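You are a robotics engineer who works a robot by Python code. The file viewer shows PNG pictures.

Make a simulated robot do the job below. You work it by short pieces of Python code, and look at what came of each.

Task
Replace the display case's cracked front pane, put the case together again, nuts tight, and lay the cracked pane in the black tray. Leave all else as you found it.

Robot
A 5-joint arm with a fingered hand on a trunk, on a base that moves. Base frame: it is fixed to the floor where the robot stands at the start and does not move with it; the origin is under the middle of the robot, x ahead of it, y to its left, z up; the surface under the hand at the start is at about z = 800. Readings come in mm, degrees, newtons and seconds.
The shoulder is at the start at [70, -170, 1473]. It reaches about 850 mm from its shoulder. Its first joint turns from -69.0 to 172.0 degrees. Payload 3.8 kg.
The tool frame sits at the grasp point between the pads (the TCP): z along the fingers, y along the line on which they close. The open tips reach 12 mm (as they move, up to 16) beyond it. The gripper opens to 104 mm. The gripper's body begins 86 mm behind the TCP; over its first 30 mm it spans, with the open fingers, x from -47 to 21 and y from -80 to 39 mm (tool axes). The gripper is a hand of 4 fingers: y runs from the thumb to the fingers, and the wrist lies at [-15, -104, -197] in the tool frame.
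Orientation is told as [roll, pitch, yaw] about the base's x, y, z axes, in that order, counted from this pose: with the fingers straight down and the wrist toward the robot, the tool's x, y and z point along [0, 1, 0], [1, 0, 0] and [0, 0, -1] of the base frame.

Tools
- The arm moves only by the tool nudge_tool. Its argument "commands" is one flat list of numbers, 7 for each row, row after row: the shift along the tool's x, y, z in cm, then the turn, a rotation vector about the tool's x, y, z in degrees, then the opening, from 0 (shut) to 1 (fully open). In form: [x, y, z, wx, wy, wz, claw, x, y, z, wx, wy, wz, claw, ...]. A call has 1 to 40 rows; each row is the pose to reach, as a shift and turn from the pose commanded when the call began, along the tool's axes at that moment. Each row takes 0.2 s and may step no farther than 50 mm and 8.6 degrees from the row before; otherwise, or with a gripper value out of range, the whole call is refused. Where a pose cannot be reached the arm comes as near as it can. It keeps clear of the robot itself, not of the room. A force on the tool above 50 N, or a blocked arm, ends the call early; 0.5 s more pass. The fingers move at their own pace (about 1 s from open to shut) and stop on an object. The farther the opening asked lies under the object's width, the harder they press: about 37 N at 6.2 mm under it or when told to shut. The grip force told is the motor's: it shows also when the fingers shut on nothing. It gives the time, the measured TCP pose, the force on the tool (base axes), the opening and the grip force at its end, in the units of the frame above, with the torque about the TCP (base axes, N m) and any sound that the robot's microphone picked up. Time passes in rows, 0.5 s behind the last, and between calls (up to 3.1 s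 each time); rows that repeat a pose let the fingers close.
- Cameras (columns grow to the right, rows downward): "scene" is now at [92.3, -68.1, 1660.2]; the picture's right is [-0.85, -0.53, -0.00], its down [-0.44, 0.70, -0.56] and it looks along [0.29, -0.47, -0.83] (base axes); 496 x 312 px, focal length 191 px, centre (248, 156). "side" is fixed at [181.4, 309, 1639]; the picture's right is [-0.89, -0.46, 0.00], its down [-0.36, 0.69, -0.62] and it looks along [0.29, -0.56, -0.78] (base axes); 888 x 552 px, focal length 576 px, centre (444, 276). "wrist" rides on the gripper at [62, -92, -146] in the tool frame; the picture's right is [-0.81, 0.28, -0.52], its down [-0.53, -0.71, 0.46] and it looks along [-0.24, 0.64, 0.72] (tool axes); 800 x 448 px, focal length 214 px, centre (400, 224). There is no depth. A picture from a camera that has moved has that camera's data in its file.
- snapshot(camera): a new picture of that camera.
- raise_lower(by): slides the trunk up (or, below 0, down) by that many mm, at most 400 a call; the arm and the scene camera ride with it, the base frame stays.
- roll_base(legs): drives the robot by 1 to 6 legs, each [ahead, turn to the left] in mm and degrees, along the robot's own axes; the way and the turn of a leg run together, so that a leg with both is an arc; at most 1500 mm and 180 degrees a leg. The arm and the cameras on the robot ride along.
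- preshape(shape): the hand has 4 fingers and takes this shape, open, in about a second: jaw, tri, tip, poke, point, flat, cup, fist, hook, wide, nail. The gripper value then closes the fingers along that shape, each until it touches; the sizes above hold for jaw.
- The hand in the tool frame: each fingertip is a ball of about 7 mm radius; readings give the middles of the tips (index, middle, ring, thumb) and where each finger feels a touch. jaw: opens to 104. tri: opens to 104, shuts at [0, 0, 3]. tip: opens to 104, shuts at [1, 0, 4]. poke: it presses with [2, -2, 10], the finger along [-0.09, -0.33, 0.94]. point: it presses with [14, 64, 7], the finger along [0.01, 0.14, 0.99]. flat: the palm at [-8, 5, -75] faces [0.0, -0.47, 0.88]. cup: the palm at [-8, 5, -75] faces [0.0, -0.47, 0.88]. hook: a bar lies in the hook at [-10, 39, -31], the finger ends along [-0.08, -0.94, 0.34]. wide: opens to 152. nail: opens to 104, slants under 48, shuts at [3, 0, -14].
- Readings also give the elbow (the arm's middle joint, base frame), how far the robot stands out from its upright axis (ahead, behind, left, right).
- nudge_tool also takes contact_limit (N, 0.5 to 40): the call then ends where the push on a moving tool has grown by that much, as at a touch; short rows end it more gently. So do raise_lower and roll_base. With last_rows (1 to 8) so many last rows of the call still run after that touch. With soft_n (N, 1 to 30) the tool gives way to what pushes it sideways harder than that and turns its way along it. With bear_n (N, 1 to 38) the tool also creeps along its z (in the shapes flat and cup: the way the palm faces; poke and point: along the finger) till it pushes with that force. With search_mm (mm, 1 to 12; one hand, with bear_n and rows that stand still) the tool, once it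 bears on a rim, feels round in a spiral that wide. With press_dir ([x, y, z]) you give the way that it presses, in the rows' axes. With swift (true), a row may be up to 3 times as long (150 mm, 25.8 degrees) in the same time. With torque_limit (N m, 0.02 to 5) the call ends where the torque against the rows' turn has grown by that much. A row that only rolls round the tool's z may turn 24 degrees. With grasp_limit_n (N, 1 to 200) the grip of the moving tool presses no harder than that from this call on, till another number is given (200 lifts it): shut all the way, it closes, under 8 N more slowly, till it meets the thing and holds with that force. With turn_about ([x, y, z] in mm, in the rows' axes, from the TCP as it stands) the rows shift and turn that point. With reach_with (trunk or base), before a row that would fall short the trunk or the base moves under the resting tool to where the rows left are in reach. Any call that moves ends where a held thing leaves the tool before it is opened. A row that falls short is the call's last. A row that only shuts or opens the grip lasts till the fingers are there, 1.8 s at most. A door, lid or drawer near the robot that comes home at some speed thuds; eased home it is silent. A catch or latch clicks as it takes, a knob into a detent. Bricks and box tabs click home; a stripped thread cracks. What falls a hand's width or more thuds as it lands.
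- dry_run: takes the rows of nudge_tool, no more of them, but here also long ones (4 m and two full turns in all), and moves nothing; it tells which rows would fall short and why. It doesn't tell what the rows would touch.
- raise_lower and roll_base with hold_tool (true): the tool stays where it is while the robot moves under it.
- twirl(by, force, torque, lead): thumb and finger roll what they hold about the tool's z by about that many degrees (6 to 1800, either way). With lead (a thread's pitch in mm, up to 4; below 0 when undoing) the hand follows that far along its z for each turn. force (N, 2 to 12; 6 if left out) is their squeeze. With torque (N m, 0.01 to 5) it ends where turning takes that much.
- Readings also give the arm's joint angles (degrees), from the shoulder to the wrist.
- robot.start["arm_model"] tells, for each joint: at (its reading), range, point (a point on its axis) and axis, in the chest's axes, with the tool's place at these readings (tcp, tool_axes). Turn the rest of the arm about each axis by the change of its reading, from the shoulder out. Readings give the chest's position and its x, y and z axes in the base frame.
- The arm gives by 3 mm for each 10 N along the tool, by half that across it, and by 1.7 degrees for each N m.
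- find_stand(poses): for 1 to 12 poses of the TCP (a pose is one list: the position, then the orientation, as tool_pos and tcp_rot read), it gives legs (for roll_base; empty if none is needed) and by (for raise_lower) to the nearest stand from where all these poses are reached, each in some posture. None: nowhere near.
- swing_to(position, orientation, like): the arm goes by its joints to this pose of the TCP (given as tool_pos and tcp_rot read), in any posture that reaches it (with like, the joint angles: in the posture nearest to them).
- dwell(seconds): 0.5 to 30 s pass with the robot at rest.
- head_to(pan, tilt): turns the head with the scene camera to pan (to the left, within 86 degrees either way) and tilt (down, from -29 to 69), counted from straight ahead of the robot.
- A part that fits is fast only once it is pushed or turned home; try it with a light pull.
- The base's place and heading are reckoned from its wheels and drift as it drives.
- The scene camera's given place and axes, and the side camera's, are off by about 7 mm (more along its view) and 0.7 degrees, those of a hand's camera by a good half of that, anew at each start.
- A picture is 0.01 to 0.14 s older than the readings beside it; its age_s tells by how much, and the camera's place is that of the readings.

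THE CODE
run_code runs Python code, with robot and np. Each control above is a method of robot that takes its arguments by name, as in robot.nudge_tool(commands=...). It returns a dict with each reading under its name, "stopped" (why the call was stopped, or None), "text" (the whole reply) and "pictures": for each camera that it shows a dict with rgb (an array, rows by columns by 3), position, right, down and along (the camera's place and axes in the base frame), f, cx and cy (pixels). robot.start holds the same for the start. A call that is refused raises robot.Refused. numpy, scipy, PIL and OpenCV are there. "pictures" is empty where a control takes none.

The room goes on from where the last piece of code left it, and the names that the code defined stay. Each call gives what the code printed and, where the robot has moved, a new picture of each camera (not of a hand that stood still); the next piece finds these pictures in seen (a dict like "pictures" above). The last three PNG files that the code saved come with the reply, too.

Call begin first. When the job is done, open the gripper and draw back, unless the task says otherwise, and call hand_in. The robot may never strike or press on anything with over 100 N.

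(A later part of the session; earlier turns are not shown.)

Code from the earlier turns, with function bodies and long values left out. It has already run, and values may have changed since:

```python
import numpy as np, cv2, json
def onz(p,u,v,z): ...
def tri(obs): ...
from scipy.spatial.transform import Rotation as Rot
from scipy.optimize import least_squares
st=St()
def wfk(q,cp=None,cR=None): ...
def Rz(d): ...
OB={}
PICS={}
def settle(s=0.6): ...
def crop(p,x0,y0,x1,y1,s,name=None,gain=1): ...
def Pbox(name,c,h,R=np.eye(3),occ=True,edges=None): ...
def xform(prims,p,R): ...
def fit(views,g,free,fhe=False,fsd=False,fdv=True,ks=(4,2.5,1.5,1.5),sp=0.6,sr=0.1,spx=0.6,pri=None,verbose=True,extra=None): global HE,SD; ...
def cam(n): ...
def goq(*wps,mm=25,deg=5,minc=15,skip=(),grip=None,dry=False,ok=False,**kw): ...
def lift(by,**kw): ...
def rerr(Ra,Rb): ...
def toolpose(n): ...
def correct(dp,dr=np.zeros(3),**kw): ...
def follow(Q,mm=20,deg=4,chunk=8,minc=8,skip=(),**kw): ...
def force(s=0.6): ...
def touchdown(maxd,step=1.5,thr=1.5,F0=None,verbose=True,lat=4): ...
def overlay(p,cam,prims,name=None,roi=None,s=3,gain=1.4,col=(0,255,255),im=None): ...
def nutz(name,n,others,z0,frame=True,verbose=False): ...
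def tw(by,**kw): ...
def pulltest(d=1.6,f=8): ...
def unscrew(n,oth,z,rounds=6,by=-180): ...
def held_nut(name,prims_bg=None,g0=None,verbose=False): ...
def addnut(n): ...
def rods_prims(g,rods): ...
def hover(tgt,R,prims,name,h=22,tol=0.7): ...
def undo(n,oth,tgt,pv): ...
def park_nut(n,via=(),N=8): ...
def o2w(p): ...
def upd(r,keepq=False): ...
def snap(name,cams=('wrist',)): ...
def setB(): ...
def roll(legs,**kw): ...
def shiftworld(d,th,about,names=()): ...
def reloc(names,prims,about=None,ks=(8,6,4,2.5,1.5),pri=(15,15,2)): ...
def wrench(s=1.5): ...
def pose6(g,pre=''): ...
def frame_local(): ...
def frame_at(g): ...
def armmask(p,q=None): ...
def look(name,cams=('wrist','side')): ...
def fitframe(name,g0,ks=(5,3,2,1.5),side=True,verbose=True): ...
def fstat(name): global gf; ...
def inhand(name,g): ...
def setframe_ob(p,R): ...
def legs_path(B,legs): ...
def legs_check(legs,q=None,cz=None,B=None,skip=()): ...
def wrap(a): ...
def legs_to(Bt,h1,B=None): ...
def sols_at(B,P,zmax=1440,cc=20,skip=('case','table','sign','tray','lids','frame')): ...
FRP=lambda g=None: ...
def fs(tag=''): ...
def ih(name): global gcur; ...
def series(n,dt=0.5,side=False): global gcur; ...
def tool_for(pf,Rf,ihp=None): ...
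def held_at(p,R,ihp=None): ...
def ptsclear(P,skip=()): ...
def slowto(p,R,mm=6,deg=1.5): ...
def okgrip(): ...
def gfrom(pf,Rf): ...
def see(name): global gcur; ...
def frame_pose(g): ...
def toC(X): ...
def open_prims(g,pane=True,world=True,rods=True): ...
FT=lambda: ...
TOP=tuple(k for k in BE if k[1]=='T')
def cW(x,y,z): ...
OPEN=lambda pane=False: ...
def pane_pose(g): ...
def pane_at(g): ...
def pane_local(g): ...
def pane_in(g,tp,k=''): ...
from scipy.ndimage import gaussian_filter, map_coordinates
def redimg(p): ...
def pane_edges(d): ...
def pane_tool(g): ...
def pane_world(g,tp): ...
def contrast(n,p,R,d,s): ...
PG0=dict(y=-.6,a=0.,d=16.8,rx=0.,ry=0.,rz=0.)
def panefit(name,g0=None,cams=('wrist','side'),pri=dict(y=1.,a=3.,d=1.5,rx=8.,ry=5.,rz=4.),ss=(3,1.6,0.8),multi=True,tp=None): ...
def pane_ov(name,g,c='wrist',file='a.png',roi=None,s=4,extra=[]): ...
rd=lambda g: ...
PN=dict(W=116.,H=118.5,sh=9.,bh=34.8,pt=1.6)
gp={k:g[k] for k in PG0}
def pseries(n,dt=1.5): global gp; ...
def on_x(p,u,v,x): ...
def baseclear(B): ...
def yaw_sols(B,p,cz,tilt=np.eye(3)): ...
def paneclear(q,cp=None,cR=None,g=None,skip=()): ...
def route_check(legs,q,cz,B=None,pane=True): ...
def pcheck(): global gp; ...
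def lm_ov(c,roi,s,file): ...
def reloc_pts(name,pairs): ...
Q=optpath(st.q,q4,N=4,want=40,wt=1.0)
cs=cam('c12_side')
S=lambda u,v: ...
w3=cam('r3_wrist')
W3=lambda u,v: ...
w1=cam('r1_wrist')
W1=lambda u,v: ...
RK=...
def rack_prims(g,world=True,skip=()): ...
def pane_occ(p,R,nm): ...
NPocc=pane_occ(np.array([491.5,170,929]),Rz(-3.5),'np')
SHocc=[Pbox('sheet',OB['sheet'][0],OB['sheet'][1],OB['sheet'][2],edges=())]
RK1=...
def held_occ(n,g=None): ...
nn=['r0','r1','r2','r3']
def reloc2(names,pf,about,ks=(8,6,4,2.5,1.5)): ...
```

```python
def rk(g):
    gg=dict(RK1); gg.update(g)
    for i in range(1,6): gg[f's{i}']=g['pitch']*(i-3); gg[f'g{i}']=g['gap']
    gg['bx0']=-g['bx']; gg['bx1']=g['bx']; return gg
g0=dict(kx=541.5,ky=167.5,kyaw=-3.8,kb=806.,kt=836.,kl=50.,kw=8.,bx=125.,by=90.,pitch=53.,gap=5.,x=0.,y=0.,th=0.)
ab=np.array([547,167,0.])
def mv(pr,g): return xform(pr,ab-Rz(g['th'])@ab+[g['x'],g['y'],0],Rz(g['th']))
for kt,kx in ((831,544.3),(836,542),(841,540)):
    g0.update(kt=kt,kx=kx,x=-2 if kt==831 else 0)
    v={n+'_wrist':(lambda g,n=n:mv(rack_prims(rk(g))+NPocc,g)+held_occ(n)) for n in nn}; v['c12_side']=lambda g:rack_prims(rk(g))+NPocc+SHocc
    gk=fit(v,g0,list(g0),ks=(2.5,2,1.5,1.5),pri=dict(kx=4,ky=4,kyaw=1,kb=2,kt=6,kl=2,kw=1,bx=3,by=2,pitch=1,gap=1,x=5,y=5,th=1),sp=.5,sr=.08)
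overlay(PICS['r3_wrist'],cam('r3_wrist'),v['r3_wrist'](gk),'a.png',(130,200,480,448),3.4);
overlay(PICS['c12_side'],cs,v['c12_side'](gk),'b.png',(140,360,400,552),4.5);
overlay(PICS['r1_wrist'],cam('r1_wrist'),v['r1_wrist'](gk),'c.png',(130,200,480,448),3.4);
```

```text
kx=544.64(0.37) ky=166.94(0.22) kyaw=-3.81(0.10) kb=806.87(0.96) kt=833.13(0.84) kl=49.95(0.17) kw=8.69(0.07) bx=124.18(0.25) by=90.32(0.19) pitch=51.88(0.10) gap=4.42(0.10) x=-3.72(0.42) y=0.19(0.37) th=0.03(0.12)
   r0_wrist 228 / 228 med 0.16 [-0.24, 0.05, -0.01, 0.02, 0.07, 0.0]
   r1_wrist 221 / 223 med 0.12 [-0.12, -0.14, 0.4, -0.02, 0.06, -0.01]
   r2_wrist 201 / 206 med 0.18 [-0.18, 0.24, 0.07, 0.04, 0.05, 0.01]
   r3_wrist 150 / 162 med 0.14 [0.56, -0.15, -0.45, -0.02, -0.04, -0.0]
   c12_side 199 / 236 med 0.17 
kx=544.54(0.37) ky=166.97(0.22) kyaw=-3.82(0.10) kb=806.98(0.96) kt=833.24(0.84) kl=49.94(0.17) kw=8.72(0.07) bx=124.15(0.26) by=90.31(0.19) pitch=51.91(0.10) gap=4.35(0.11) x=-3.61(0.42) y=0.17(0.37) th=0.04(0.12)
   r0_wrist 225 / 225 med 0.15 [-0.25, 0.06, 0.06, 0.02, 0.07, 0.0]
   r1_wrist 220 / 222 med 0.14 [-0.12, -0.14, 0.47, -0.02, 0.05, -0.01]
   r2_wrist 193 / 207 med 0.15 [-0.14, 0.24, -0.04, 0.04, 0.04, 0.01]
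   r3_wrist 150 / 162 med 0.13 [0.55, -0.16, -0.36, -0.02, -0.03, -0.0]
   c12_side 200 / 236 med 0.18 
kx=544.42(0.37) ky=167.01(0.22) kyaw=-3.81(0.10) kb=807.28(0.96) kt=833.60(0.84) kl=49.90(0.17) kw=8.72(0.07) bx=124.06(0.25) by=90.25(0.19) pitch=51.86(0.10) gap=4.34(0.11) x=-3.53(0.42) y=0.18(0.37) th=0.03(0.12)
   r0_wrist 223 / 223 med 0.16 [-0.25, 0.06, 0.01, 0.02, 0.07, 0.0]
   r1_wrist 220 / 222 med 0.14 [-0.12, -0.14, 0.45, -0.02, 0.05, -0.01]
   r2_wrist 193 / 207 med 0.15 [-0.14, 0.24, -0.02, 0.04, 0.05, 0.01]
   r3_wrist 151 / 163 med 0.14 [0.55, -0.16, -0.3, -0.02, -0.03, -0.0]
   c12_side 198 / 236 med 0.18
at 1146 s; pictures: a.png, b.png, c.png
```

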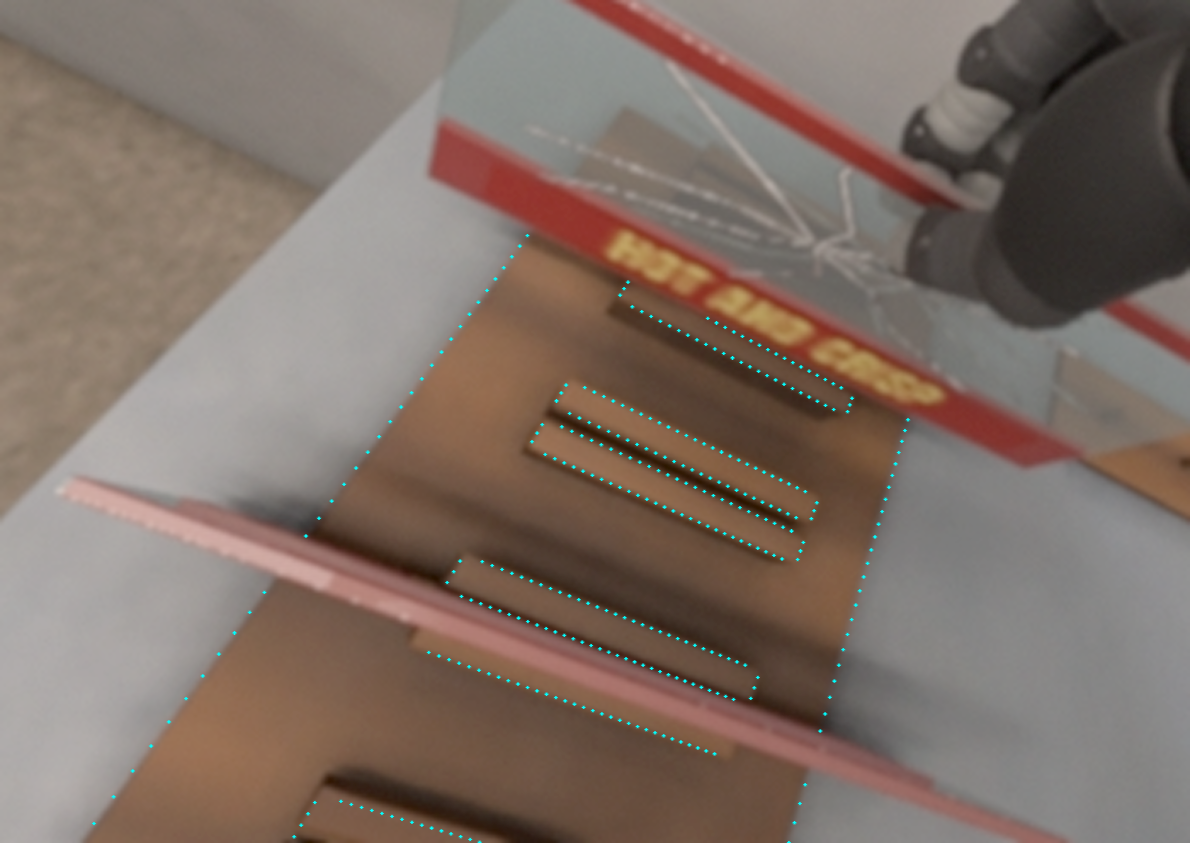

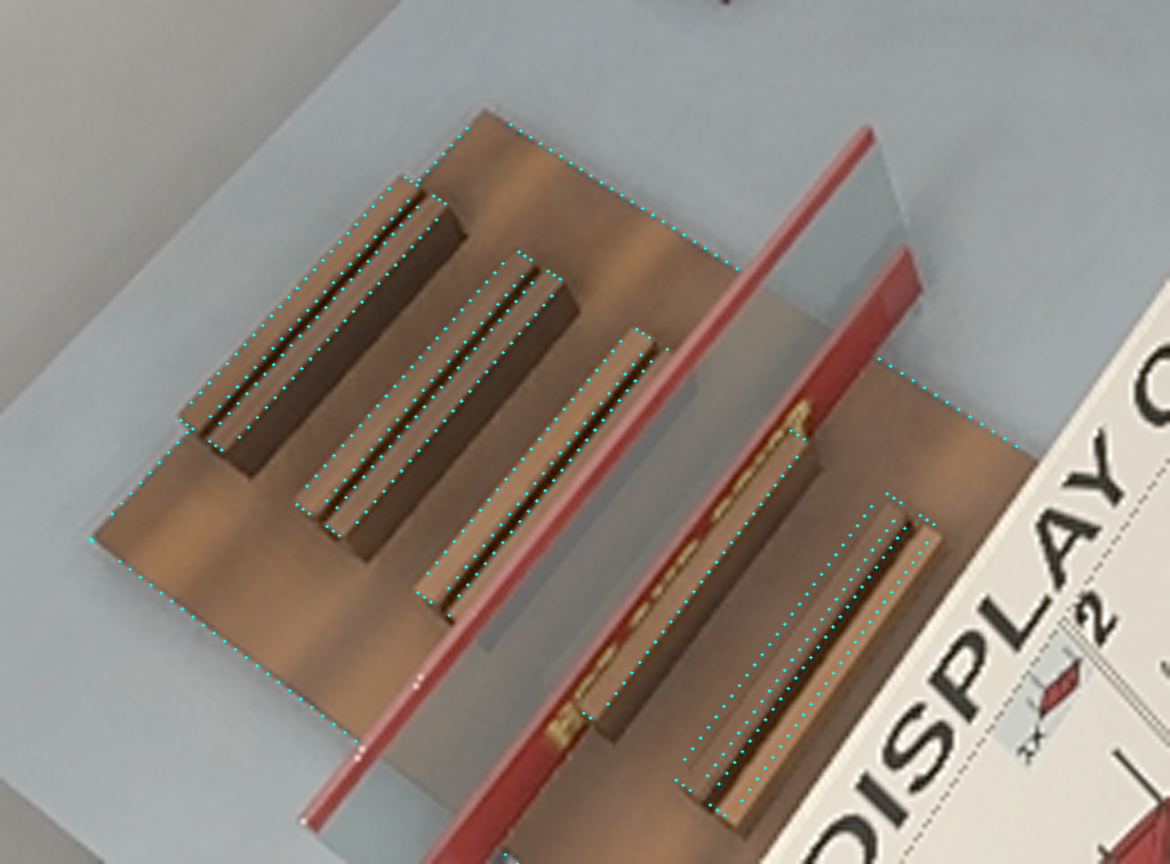

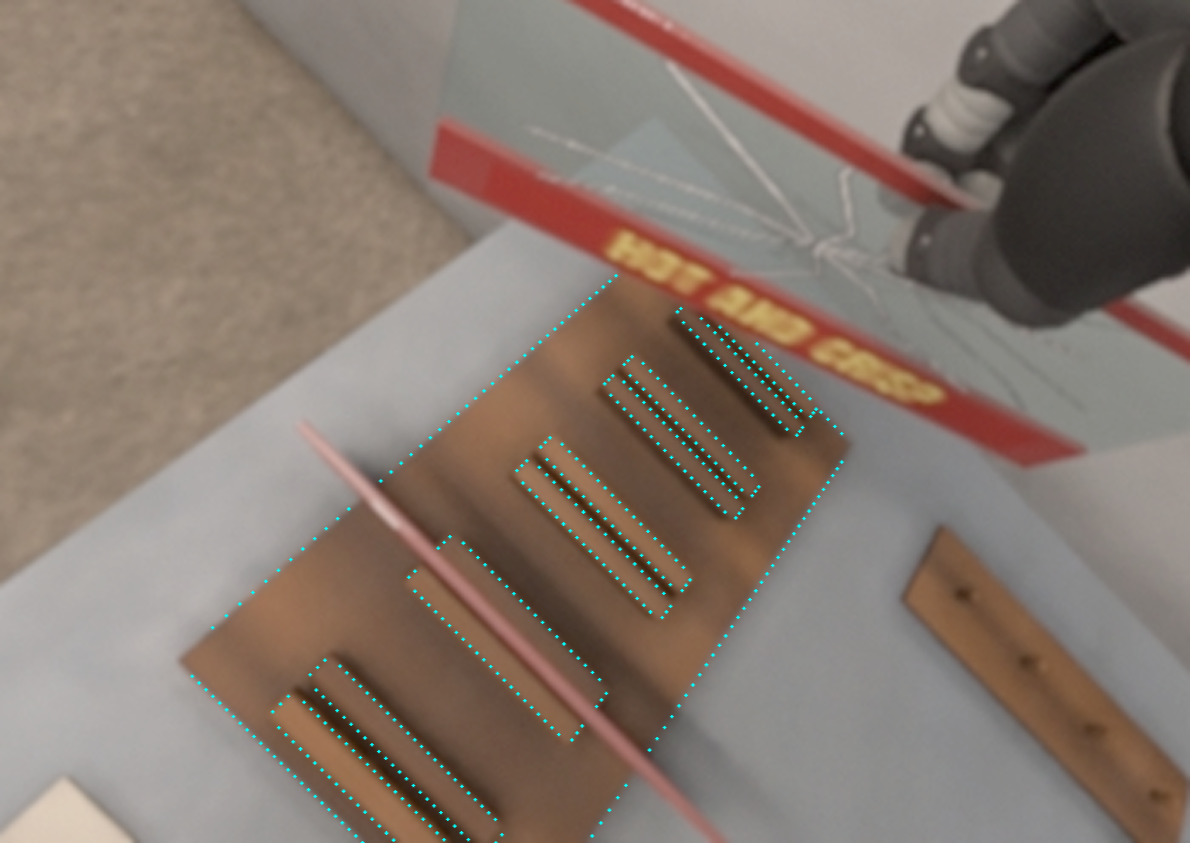

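```python
shiftworld(-np.array([gk['x'],gk['y']]),-gk['th'],ab+[gk['x'],gk['y'],0],[n+'_wrist' for n in nn]); print(st.B)
RKF=rk(gk); RACK=lambda:rack_prims(RKF,skip=(1,))
def kW(x,y,z): return np.array([RKF['kx'],RKF['ky'],0])+Rz(RKF['kyaw'])@[x,y,z]
def redimg(p):
    if 'red2' not in p:
        a=p['rgb'].astype(float); f=np.clip((a[...,0]-a[...,1])/(a[...,0]+25),0,0.6); p['red2']={s:gaussian_filter(f,s) for s in (3,1.6,0.8,0.4)}
    return p['red2']
def pane_see(name,prims,cams=('wrist',),quiet=False):
    global gp
    look(name,cams); n=name+'_wrist'
    fit({n:lambda g:prims+pane_occ(*pane_world(gp,toolpose(n)),'held')},{},[],ks=(3,2,1.5),sp=.8,sr=.1,verbose=False)
    g0={k:gp[k] for k in PG0}; g0.update(y=PY,d=PD)
    gp=panefit(name,g0,cams=cams,pri=dict(y=.3,a=2,d=.4,rx=8.,ry=5.,rz=4.),multi=False,ss=(1.6,0.8))
    tp=toolpose(n); p,R=pane_world(gp,tp); return p+R@[0,0,-PN['H']],R,tp
def pane_to(pb,R,tp,tb,Rt,gain=1.,**kw):
    dR=Rot.from_matrix(Rt@R.T).as_rotvec()*gain; D=Rot.from_rotvec(dR).as_matrix()
    correct(pb+(tb-pb)*gain+D@(tp[0]-pb)-tp[0],np.degrees(dR),**kw)
PY,PD=0.15,16.0
Rk=Rz(RKF['kyaw']); S4=RKF['s4']
def krep(pb,R):
    e=[Rk.T@(pb+R@[0,y,0]-kW(S4,0,RKF['kt'])) for y in(50,-50)]; print('t',st.r['time_s'],'ends',e[0],e[1],'tilt',rerr(Rk,R),rd(gp)); return e
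pb,R_,tp=pane_see('r4',RACK()+NPocc); krep(pb,R_)
pane_to(pb,R_,tp,kW(S4,0,RKF['kt']+12),Rk); settle()
pb,R_,tp=pane_see('r5',RACK()+NPocc); krep(pb,R_)
pane_ov('r5',gp,roi=(220,160,520,400),extra=RACK()+held_occ('r5'))
```

```text
[-38.72 560.86   9.96]
t 1145.7 ends [-11.84  53.16  34.5 ] [ -9.51 -46.82  34.66] tilt [-0.17 -4.7  -1.33] {'y': 0.2, 'a': 0.02, 'd': 16.05, 'rx': 4.57, 'ry': -0.28, 'rz': -1.53, 'score': 14.46}
t 1148.2 ends [-2.22 54.06 13.7 ] [  2.2  -45.78  10.21] tilt [-2.    0.17 -2.53] {'y': 0.14, 'a': 0.41, 'd': 15.96, 'rx': 4.32, 'ry': 1.9, 'rz': -3.72, 'score': 13.48}
at 1148 s; pictures: scene, wrist, side, a.png
```

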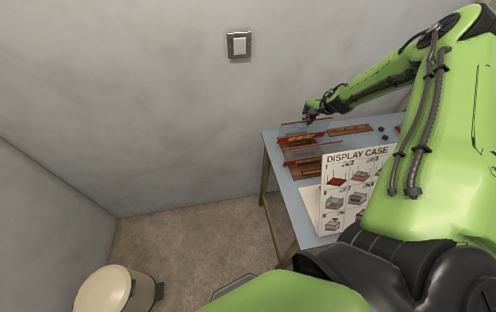

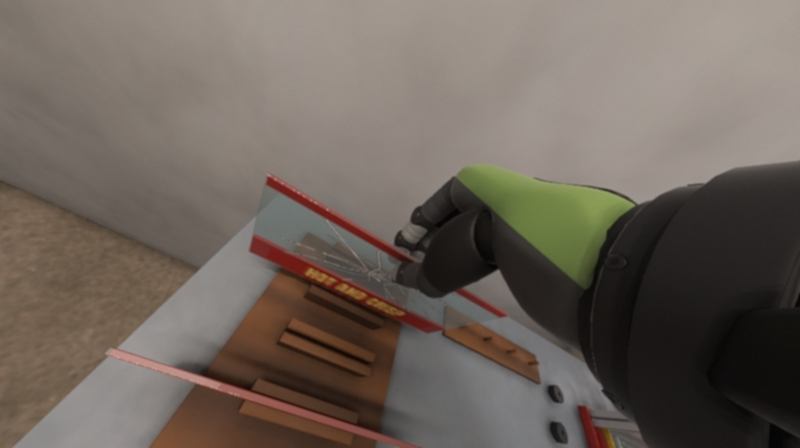

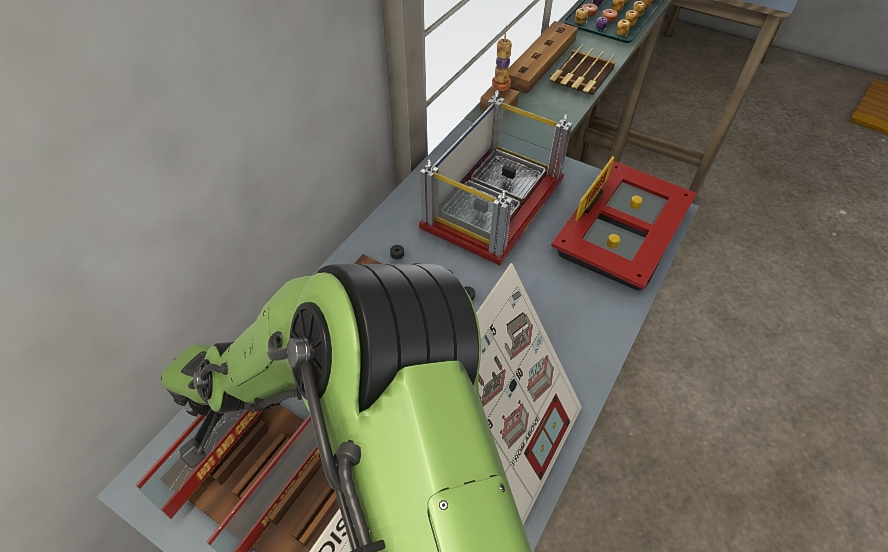

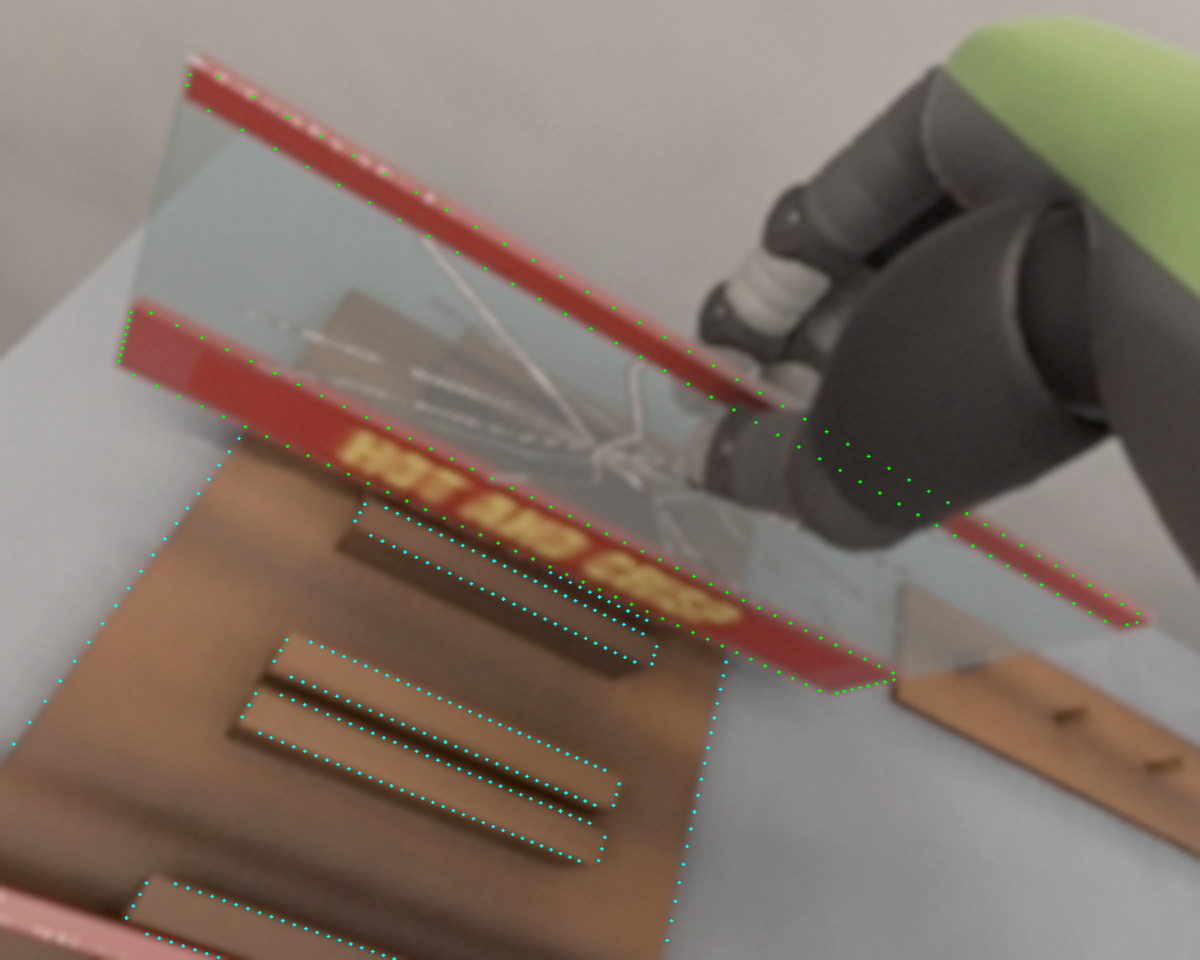

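```python
Rkt=Rk@Rot.from_rotvec([np.radians(2.0),0,0]).as_matrix()
for i in range(7):
    e=krep(pb,R_)
    if abs(e[1][0])<0.5 and abs(e[0][0])<1.0 and e[1][2]<5: break
    pane_to(pb,R_,tp,kW(S4,0,RKF['kt']+5),Rkt,gain=1. if i==0 else .8); settle()
    pb,R_,tp=pane_see('r5',RACK()+NPocc)
F0=force(); print(F0)
pb,R_,tp=pane_see('r5',RACK()+NPocc); e=krep(pb,R_)
pane_ov('r5',gp,roi=(220,160,520,400),extra=RACK()+held_occ('r5'))
```

```text
t 1148.2 ends [-2.22 54.06 13.7 ] [  2.2  -45.78  10.21] tilt [-2.    0.17 -2.53] {'y': 0.14, 'a': 0.41, 'd': 15.96, 'rx': 4.32, 'ry': 1.9, 'rz': -3.72, 'score': 13.48}
t 1150.3 ends [ 3.63 50.03  7.14] [ -0.03 -49.86   4.22] tilt [-1.64  0.44  2.1 ] {'y': 0.25, 'a': 0.1, 'd': 16.1, 'rx': 4.58, 'ry': 1.52, 'rz': -1.72, 'score': 13.87}
t 1152.2 ends [ 1.17 49.29  7.26] [  0.09 -50.64   3.79] tilt [-1.98  0.18  0.62] {'y': 0.23, 'a': 0.1, 'd': 16.11, 'rx': 4.36, 'ry': 1.63, 'rz': -1.66, 'score': 13.97}
t 1153.9 ends [-2.52 45.51  4.12] [ -3.07 -54.48   4.79] tilt [ 0.3  -1.28  0.32] {'y': 0.13, 'a': -0.1, 'd': 15.99, 'rx': 5.44, 'ry': -0.63, 'rz': -1.71, 'score': 14.43}
t 1156.8 ends [-0.09 51.04  7.62] [  0.72 -48.83   2.68] tilt [-2.82  0.24 -0.46] {'y': 0.19, 'a': 0.08, 'd': 16.02, 'rx': 5.02, 'ry': 0.64, 'rz': -1.92, 'score': 14.04}
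t 1158.7 ends [-0.18 50.44  6.8 ] [ -0.   -49.48   2.7 ] tilt [-2.33  0.29 -0.1 ] {'y': 0.19, 'a': 0.22, 'd': 16.01, 'rx': 4.92, 'ry': 0.6, 'rz': -2.0, 'score': 14.14}
[ 0.17 -0.11 -0.89]
t 1159.3 ends [-0.23 50.55  6.81] [ -0.05 -49.36   2.59] tilt [-2.4   0.28 -0.1 ] {'y': 0.18, 'a': 0.15, 'd': 16.02, 'rx': 4.94, 'ry': 0.68, 'rz': -2.0, 'score': 14.19}
at 1159 s; pictures: scene, wrist, side, a.png
```

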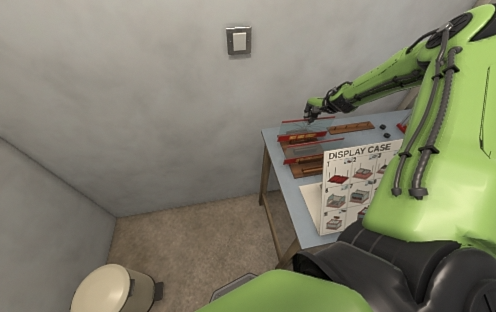

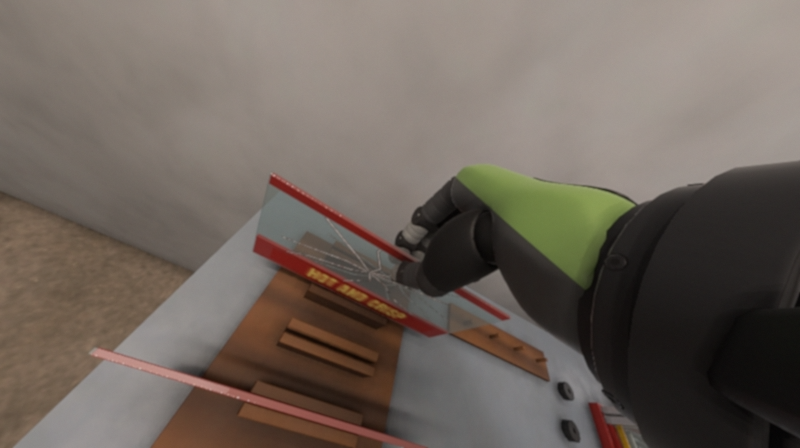

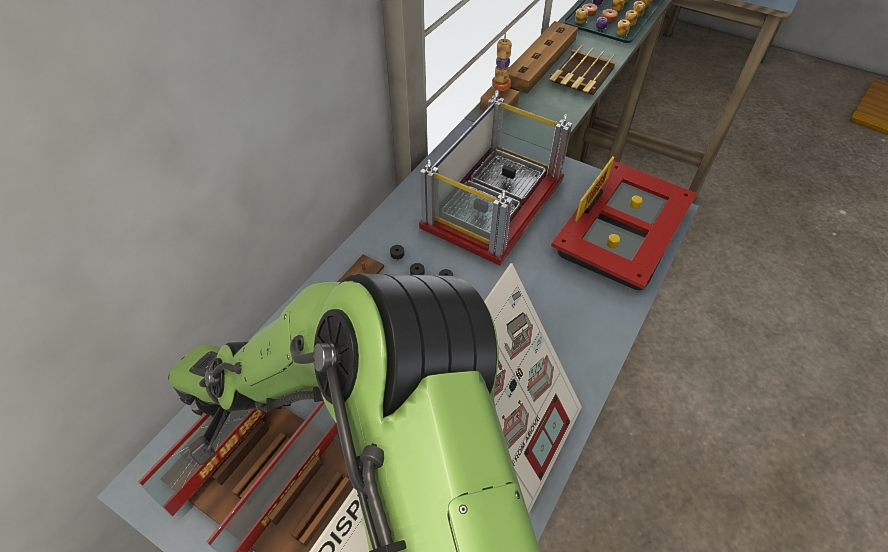

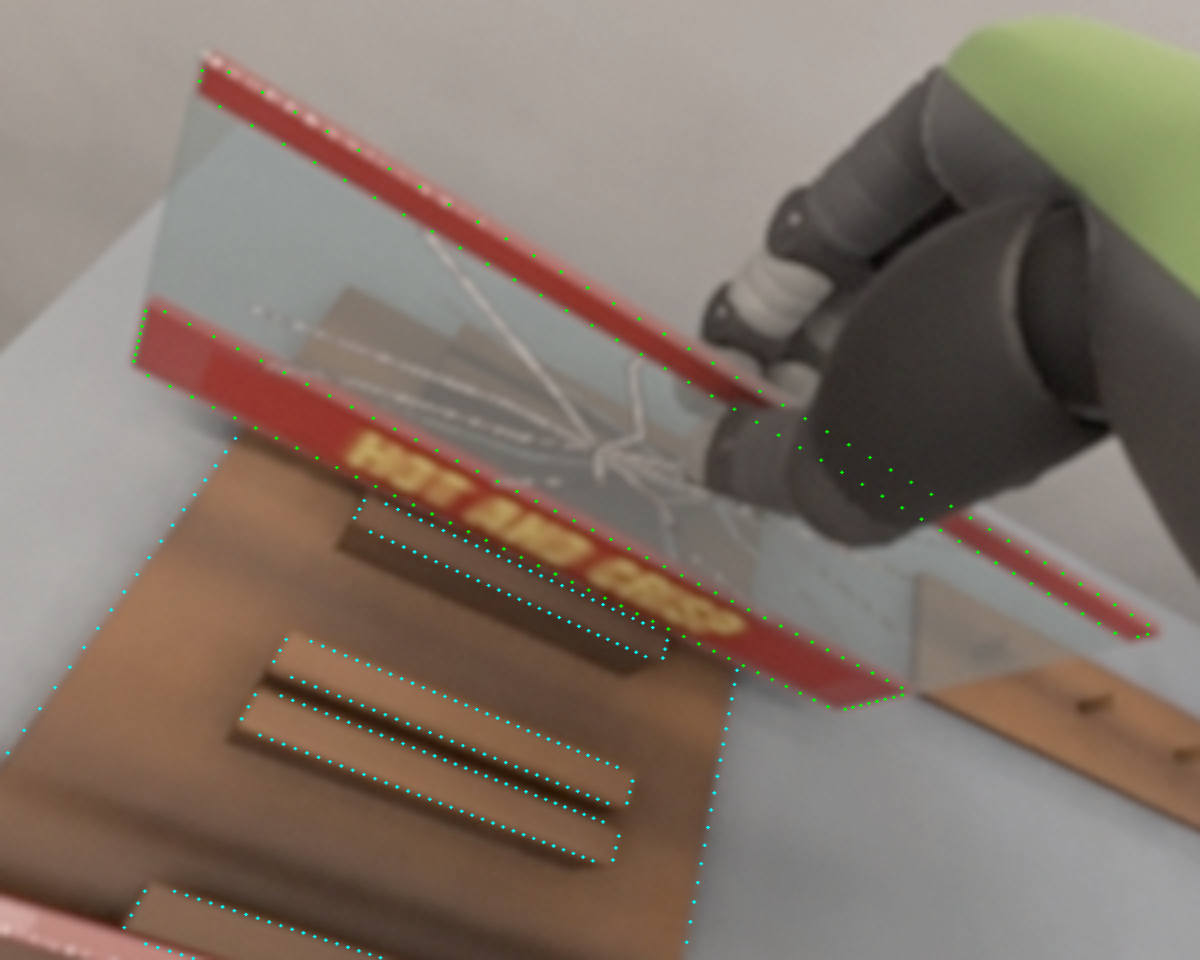

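```python
d_,F_=touchdown(12,2.0,1.2,F0)
pb,R_,tp=pane_see('r6',RACK()+NPocc); e=krep(pb,R_); fs()
pane_ov('r6',gp,roi=(220,160,520,400),extra=RACK()+held_occ('r6'))
```

```text
touchdown [(2.0, np.float64(942.4), [-0.4, 0.2, -0.1]), (4.0, np.float64(940.8), [0.0, -0.1, 3.1])]
t 1161.7 ends [-2.3  46.55  1.7 ] [ -2.74 -53.44   1.91] tilt [ 0.04 -1.21  0.25] {'y': 0.18, 'a': -0.12, 'd': 16.08, 'rx': 6.25, 'ry': -1.86, 'rz': -1.73, 'score': 14.53}
 t 1161.7 z 940.8 F [0.18, -0.19, 2.2] M [0.0, -0.02, 0.02] w 0.0 gf 7.8 tips [[9.0, 5.5, 3.8], [-8.9, 5.5, 3.0], [-24.3, -3.7, -66.7], [0.4, -8.2, 2.4]] ['touch: [[8.6, -0.1, 4.2], [-9.3, 0.9, 2.9], -, [0.0, -1.5, 3.1]]']
at 1162 s; pictures: scene, wrist, side, a.png
```

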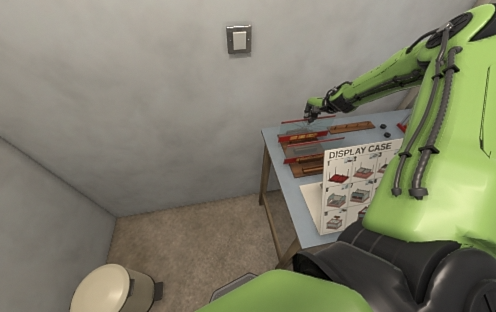

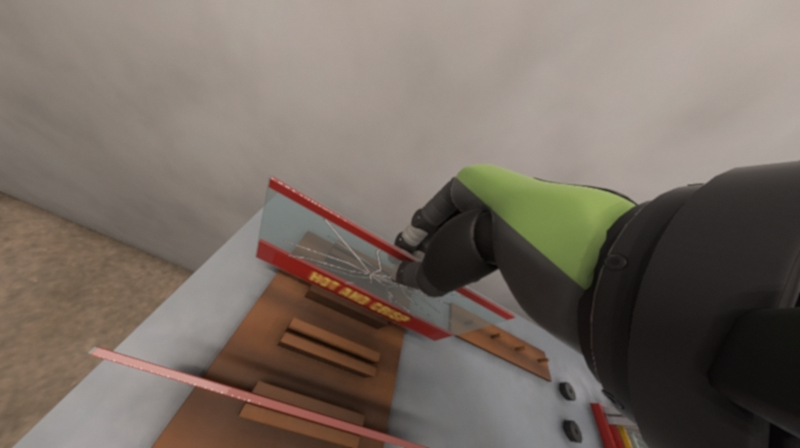

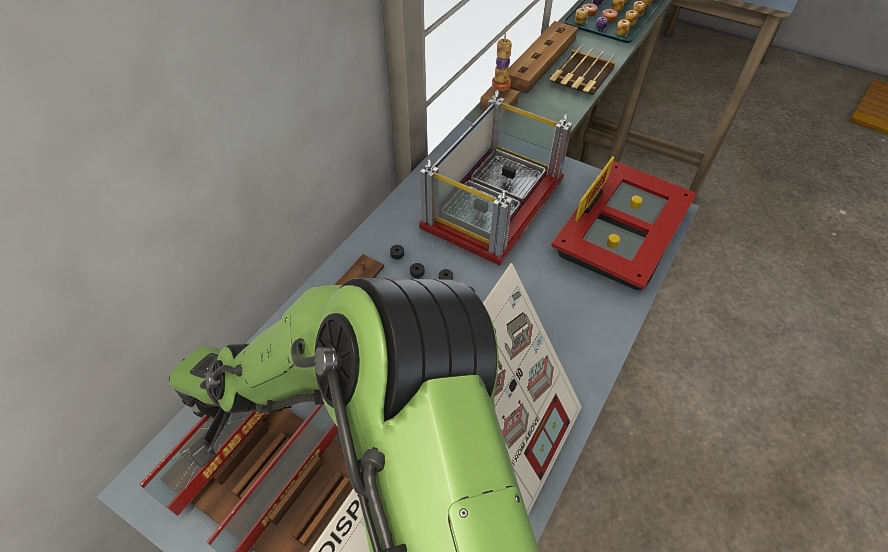

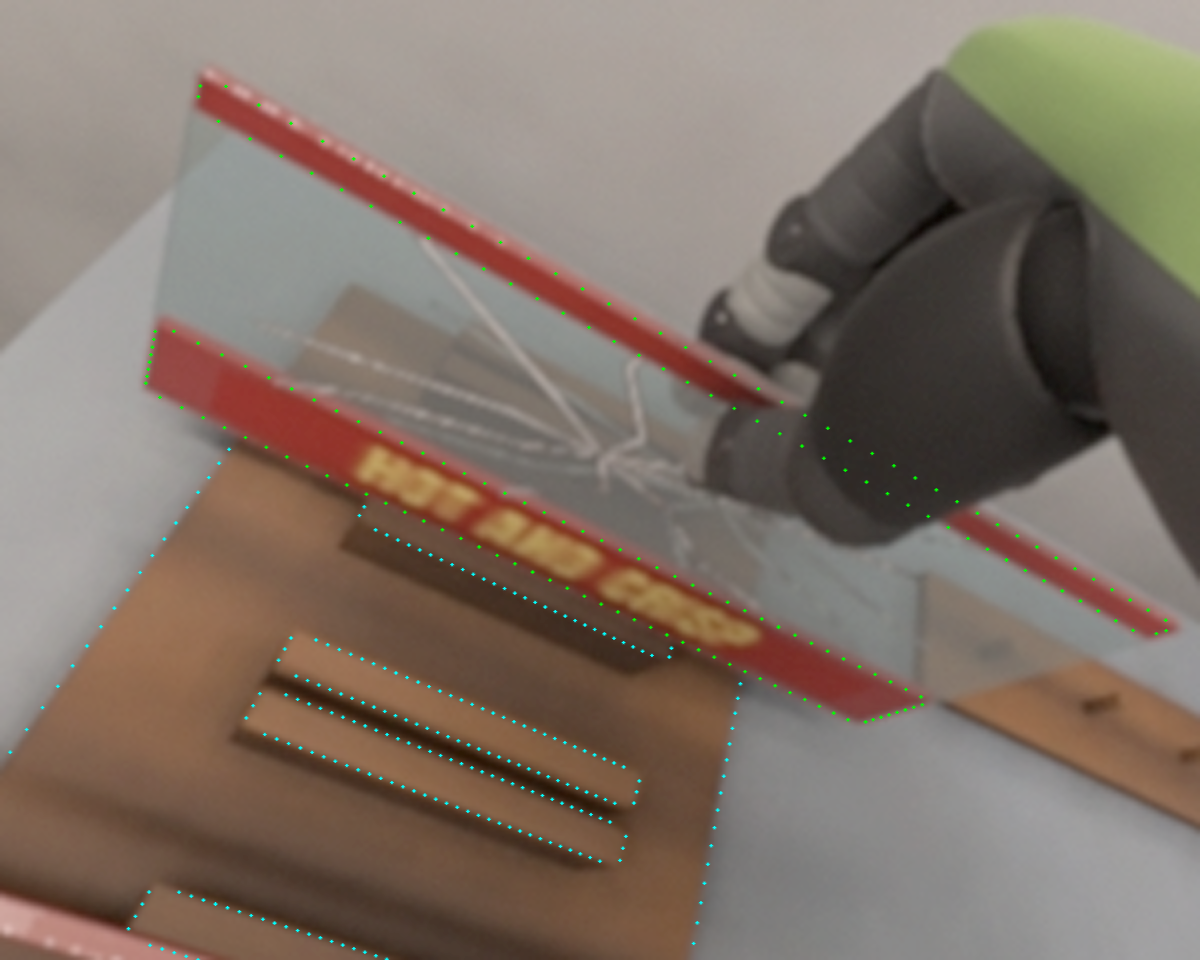

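```python
lift(5); settle()
for n in ('r0','r1','nv2'):
    fit({n+'_wrist':lambda g:RACK()+NPocc+held_occ(n)},{},[],ks=(3,2,1.5),sp=.8,sr=.1,verbose=False) if n!='nv2' else None
    g=panefit(n,dict(PG0,d=16,y=.15,rx=4.2,rz=-1.6,**PN),cams=('wrist',),pri=dict(a=3,rx=8,ry=5,rz=4,W=2,H=5,sh=2,bh=4),multi=False,ss=(1.6,.8,.4)); print(n,rd(g))
PICS['r0_side']['mask']=[[[140,180],[300,180],[300,552],[215,552],[165,300]]]
tp=toolpose('r0_wrist')
gs=panefit('r0',dict(PG0,d=16,y=.15,rx=4.2,rz=-1.6,**PN),cams=('side',),pri=dict(a=3,y=3,d=3,rx=3,ry=2,rz=2,H=5,sh=2,bh=4),multi=False,ss=(3,1.6,.8,.4)); print(rd(gs))
pane_ov('r0',gs,'side','a.png',roi=(0,190,200,490),s=4)
```

```text
r0 {'y': 0.15, 'a': 0.22, 'd': 16.0, 'rx': 4.38, 'ry': -0.26, 'rz': -1.64, 'W': 115.83, 'H': 117.95, 'sh': 8.48, 'bh': 37.59, 'pt': 1.6, 'score': 18.55}
r1 {'y': 0.15, 'a': 0.11, 'd': 16.0, 'rx': 4.31, 'ry': -0.23, 'rz': -1.63, 'W': 115.94, 'H': 118.13, 'sh': 8.52, 'bh': 37.74, 'pt': 1.6, 'score': 17.68}
nv2 {'y': 0.15, 'a': 0.26, 'd': 16.0, 'rx': 4.34, 'ry': -0.32, 'rz': -1.49, 'W': 115.74, 'H': 117.28, 'sh': 8.34, 'bh': 37.31, 'pt': 1.6, 'score': 15.87}
{'y': 0.6, 'a': 1.6, 'd': 14.41, 'rx': 4.87, 'ry': -0.61, 'rz': -1.41, 'W': 116.0, 'H': 117.31, 'sh': 8.69, 'bh': 37.04, 'pt': 1.6, 'score': 26.4}
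at 1163 s; pictures: scene, wrist, side, a.png
```

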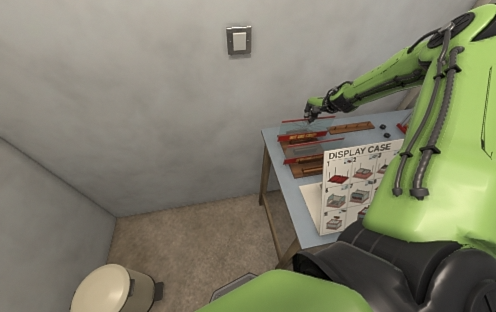

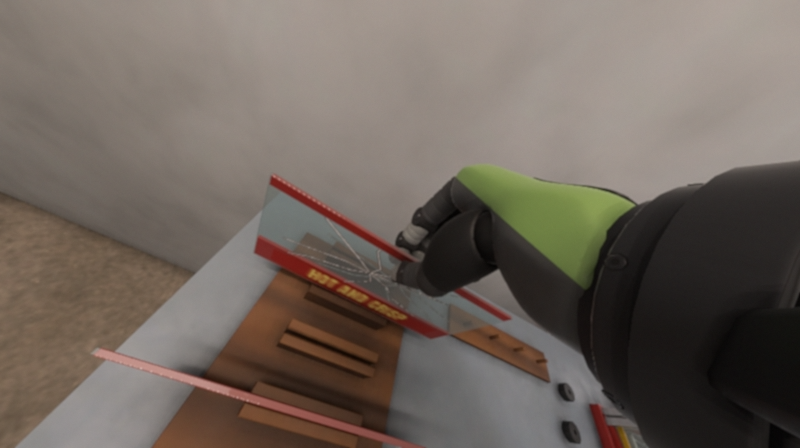

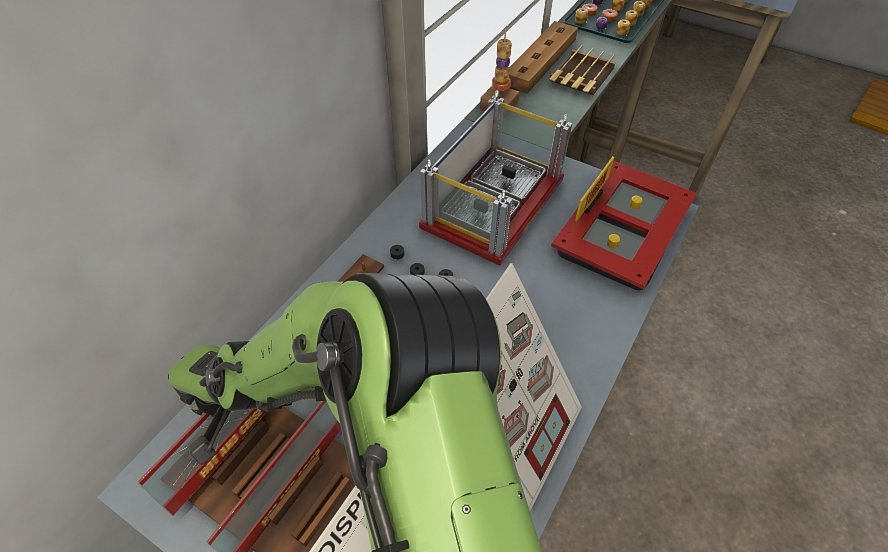

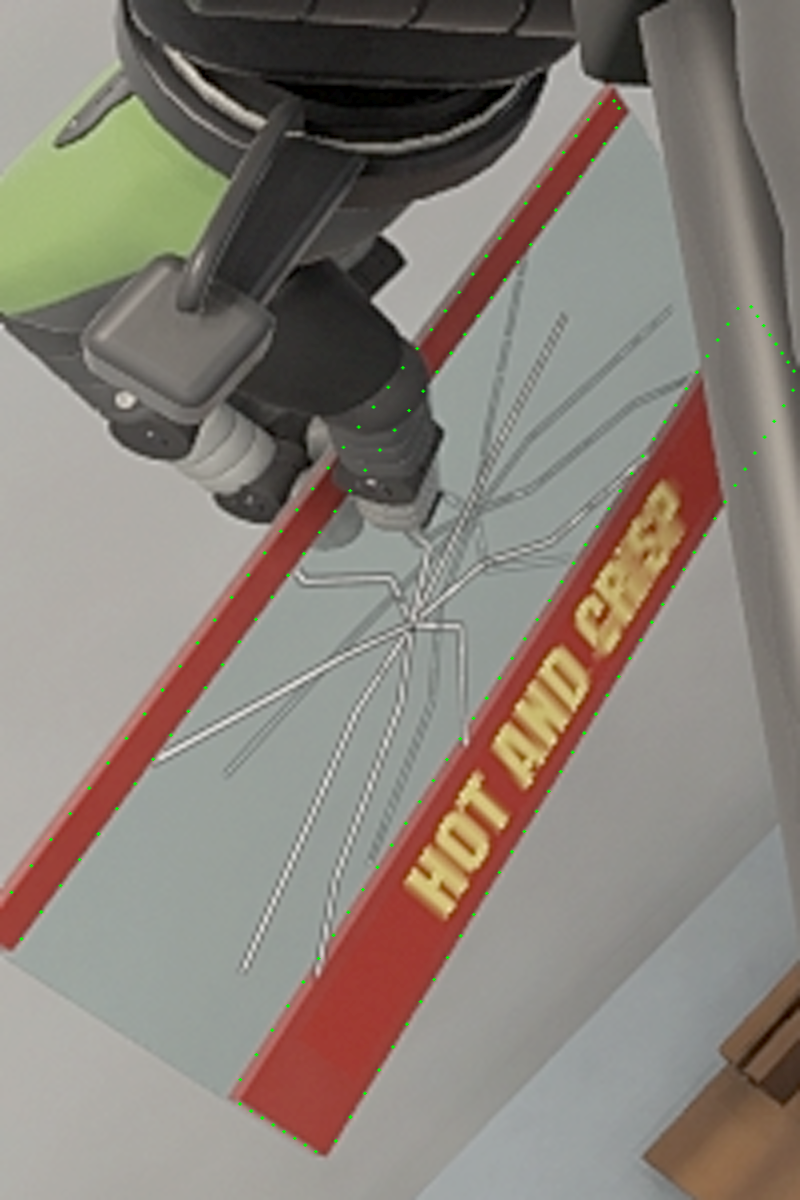

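```python
PN.update(W=115.9,H=118.2,sh=8.5,bh=37.5)
def servo_rack(xt,zt,Rt,tol=0.4,n=7):
    pb,R_,tp=pane_see('r5',RACK()+NPocc)
    for i in range(n):
        e=krep(pb,R_)
        if abs(e[1][0]-xt)<tol and abs(e[0][0]-xt)<2*tol: break
        pane_to(pb,R_,tp,kW(S4+xt,0,RKF['kt']+zt),Rt,gain=.85); settle()
        pb,R_,tp=pane_see('r5',RACK()+NPocc)
    return e
Rk1=Rk@Rot.from_rotvec([np.radians(1.0),0,0]).as_matrix()
e=servo_rack(-0.5,7,Rk1); F0=force()
lift(-(min(e[0][2],e[1][2])-3))
for i in range(7):
    F=force()-F0; pb,R_,tp=pane_see('r7',RACK()+NPocc); print(F,end=' '); e=krep(pb,R_)
    if F[2]>1.5: break
    lift(-1.0)
```

```text
t 1163.0 ends [-0.73 49.83  7.59] [ -1.02 -50.12   4.35] tilt [-1.87 -0.17  0.16] {'y': 0.04, 'a': 0.05, 'd': 15.83, 'rx': 5.48, 'ry': -0.07, 'rz': -1.66, 'score': 14.18}
t 1164.9 ends [ 0.05 49.72  7.88] [ -0.02 -50.27   6.43] tilt [-0.82  0.2   0.04] {'y': 0.01, 'a': 0.05, 'd': 15.84, 'rx': 5.38, 'ry': -0.05, 'rz': -1.65, 'score': 14.16}
t 1166.3 ends [-0.63 49.02  8.4 ] [ -0.55 -50.97   6.67] tilt [-0.97  0.35 -0.04] {'y': 0.03, 'a': -0.51, 'd': 15.86, 'rx': 5.33, 'ry': -0.1, 'rz': -1.68, 'score': 13.93}
[-0.55 -0.15 -0.04] t 1168.2 ends [-0.3  48.37  4.65] [ -0.07 -51.61   2.94] tilt [-0.95  0.44 -0.13] {'y': 0.02, 'a': -0.72, 'd': 15.87, 'rx': 5.16, 'ry': 0.04, 'rz': -1.84, 'score': 13.87}
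[-0.26 -0.46  0.29] t 1169.6 ends [-1.01 48.56  3.53] [ -0.79 -51.43   2.02] tilt [-0.86  0.22 -0.13] {'y': 0.04, 'a': -0.67, 'd': 15.87, 'rx': 5.3, 'ry': 0.02, 'rz': -1.85, 'score': 14.14}
[-0.49 -0.11  0.04] t 1171.0 ends [-0.96 49.09  2.59] [ -0.45 -50.9    0.9 ] tilt [-0.95  0.3  -0.29] {'y': 0.05, 'a': -0.8, 'd': 15.88, 'rx': 5.12, 'ry': 0.18, 'rz': -2.11, 'score': 14.09}
[-0.32 -0.14  3.32] t 1172.3 ends [-2.5  49.87  2.65] [ -0.17 -50.07   0.34] tilt [-1.34 -0.27 -1.34] {'y': 0.2, 'a': -0.39, 'd': 16.02, 'rx': 5.89, 'ry': 0.36, 'rz': -2.99, 'score': 14.04}
at 1172 s; pictures: scene, wrist, side
```

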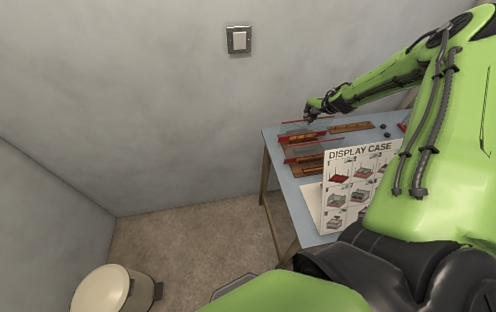

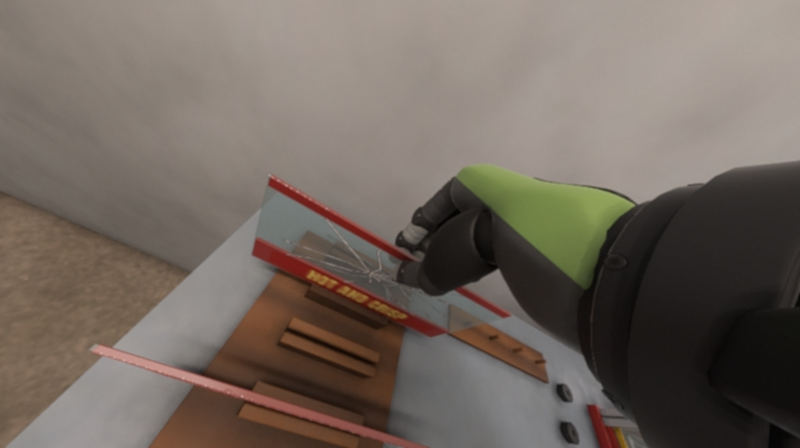

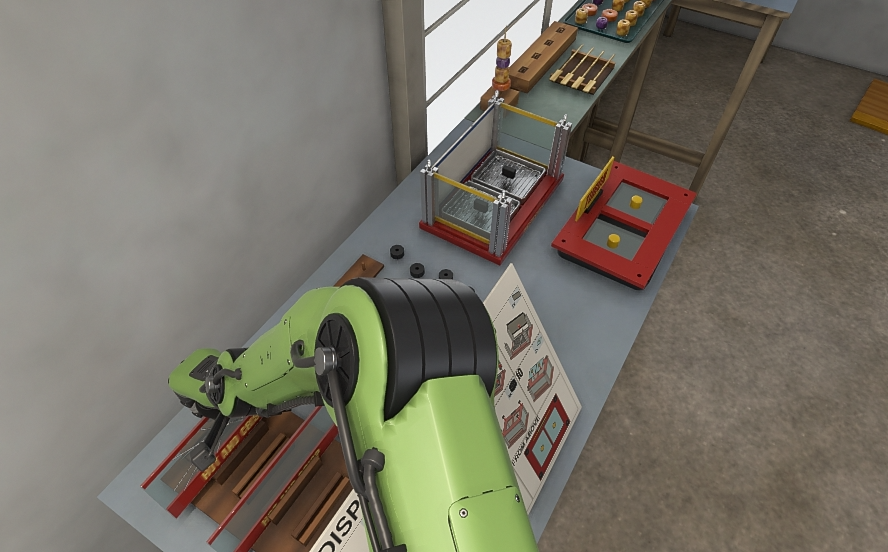

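```python
def jog(dp,dr=(0,0,0)):
    """arm only (trunk stays): least-squares step"""
    p,R=wfk(st.q); pt=p+np.array(dp,float); Rt=Rot.from_rotvec(np.radians(dr)).as_matrix()@R
    def f(q):
        a,b=wfk(q); return np.r_[a-pt,rerr(b,Rt)*1.5]
    q=least_squares(f,st.q).x; goq(q,minc=-1e3,mm=15,deg=3); return f(q)
for i in range(3):
    print(jog(Rk@[0.9,0,0],(0,0,-0.4))); settle()
    F=force()-F0; pb,R_,tp=pane_see('r7',RACK()+NPocc); print(F,end=' '); e=krep(pb,R_)
    if F[2]<0.8: break
pane_ov('r7',gp,roi=(220,160,520,400),extra=RACK()+held_occ('r7'))
```

```text
[ 0.02 -0.01 -0.03  0.09 -0.1   0.08]
[-0.27 -0.59 -0.07] t 1174.1 ends [-1.41 51.62  2.85] [  0.23 -48.28  -1.33] tilt [-2.41 -0.26 -0.95] {'y': 0.05, 'a': -0.48, 'd': 15.88, 'rx': 6.11, 'ry': 1.43, 'rz': -2.94, 'score': 14.02}
at 1174 s; pictures: scene, wrist, side, a.png
```

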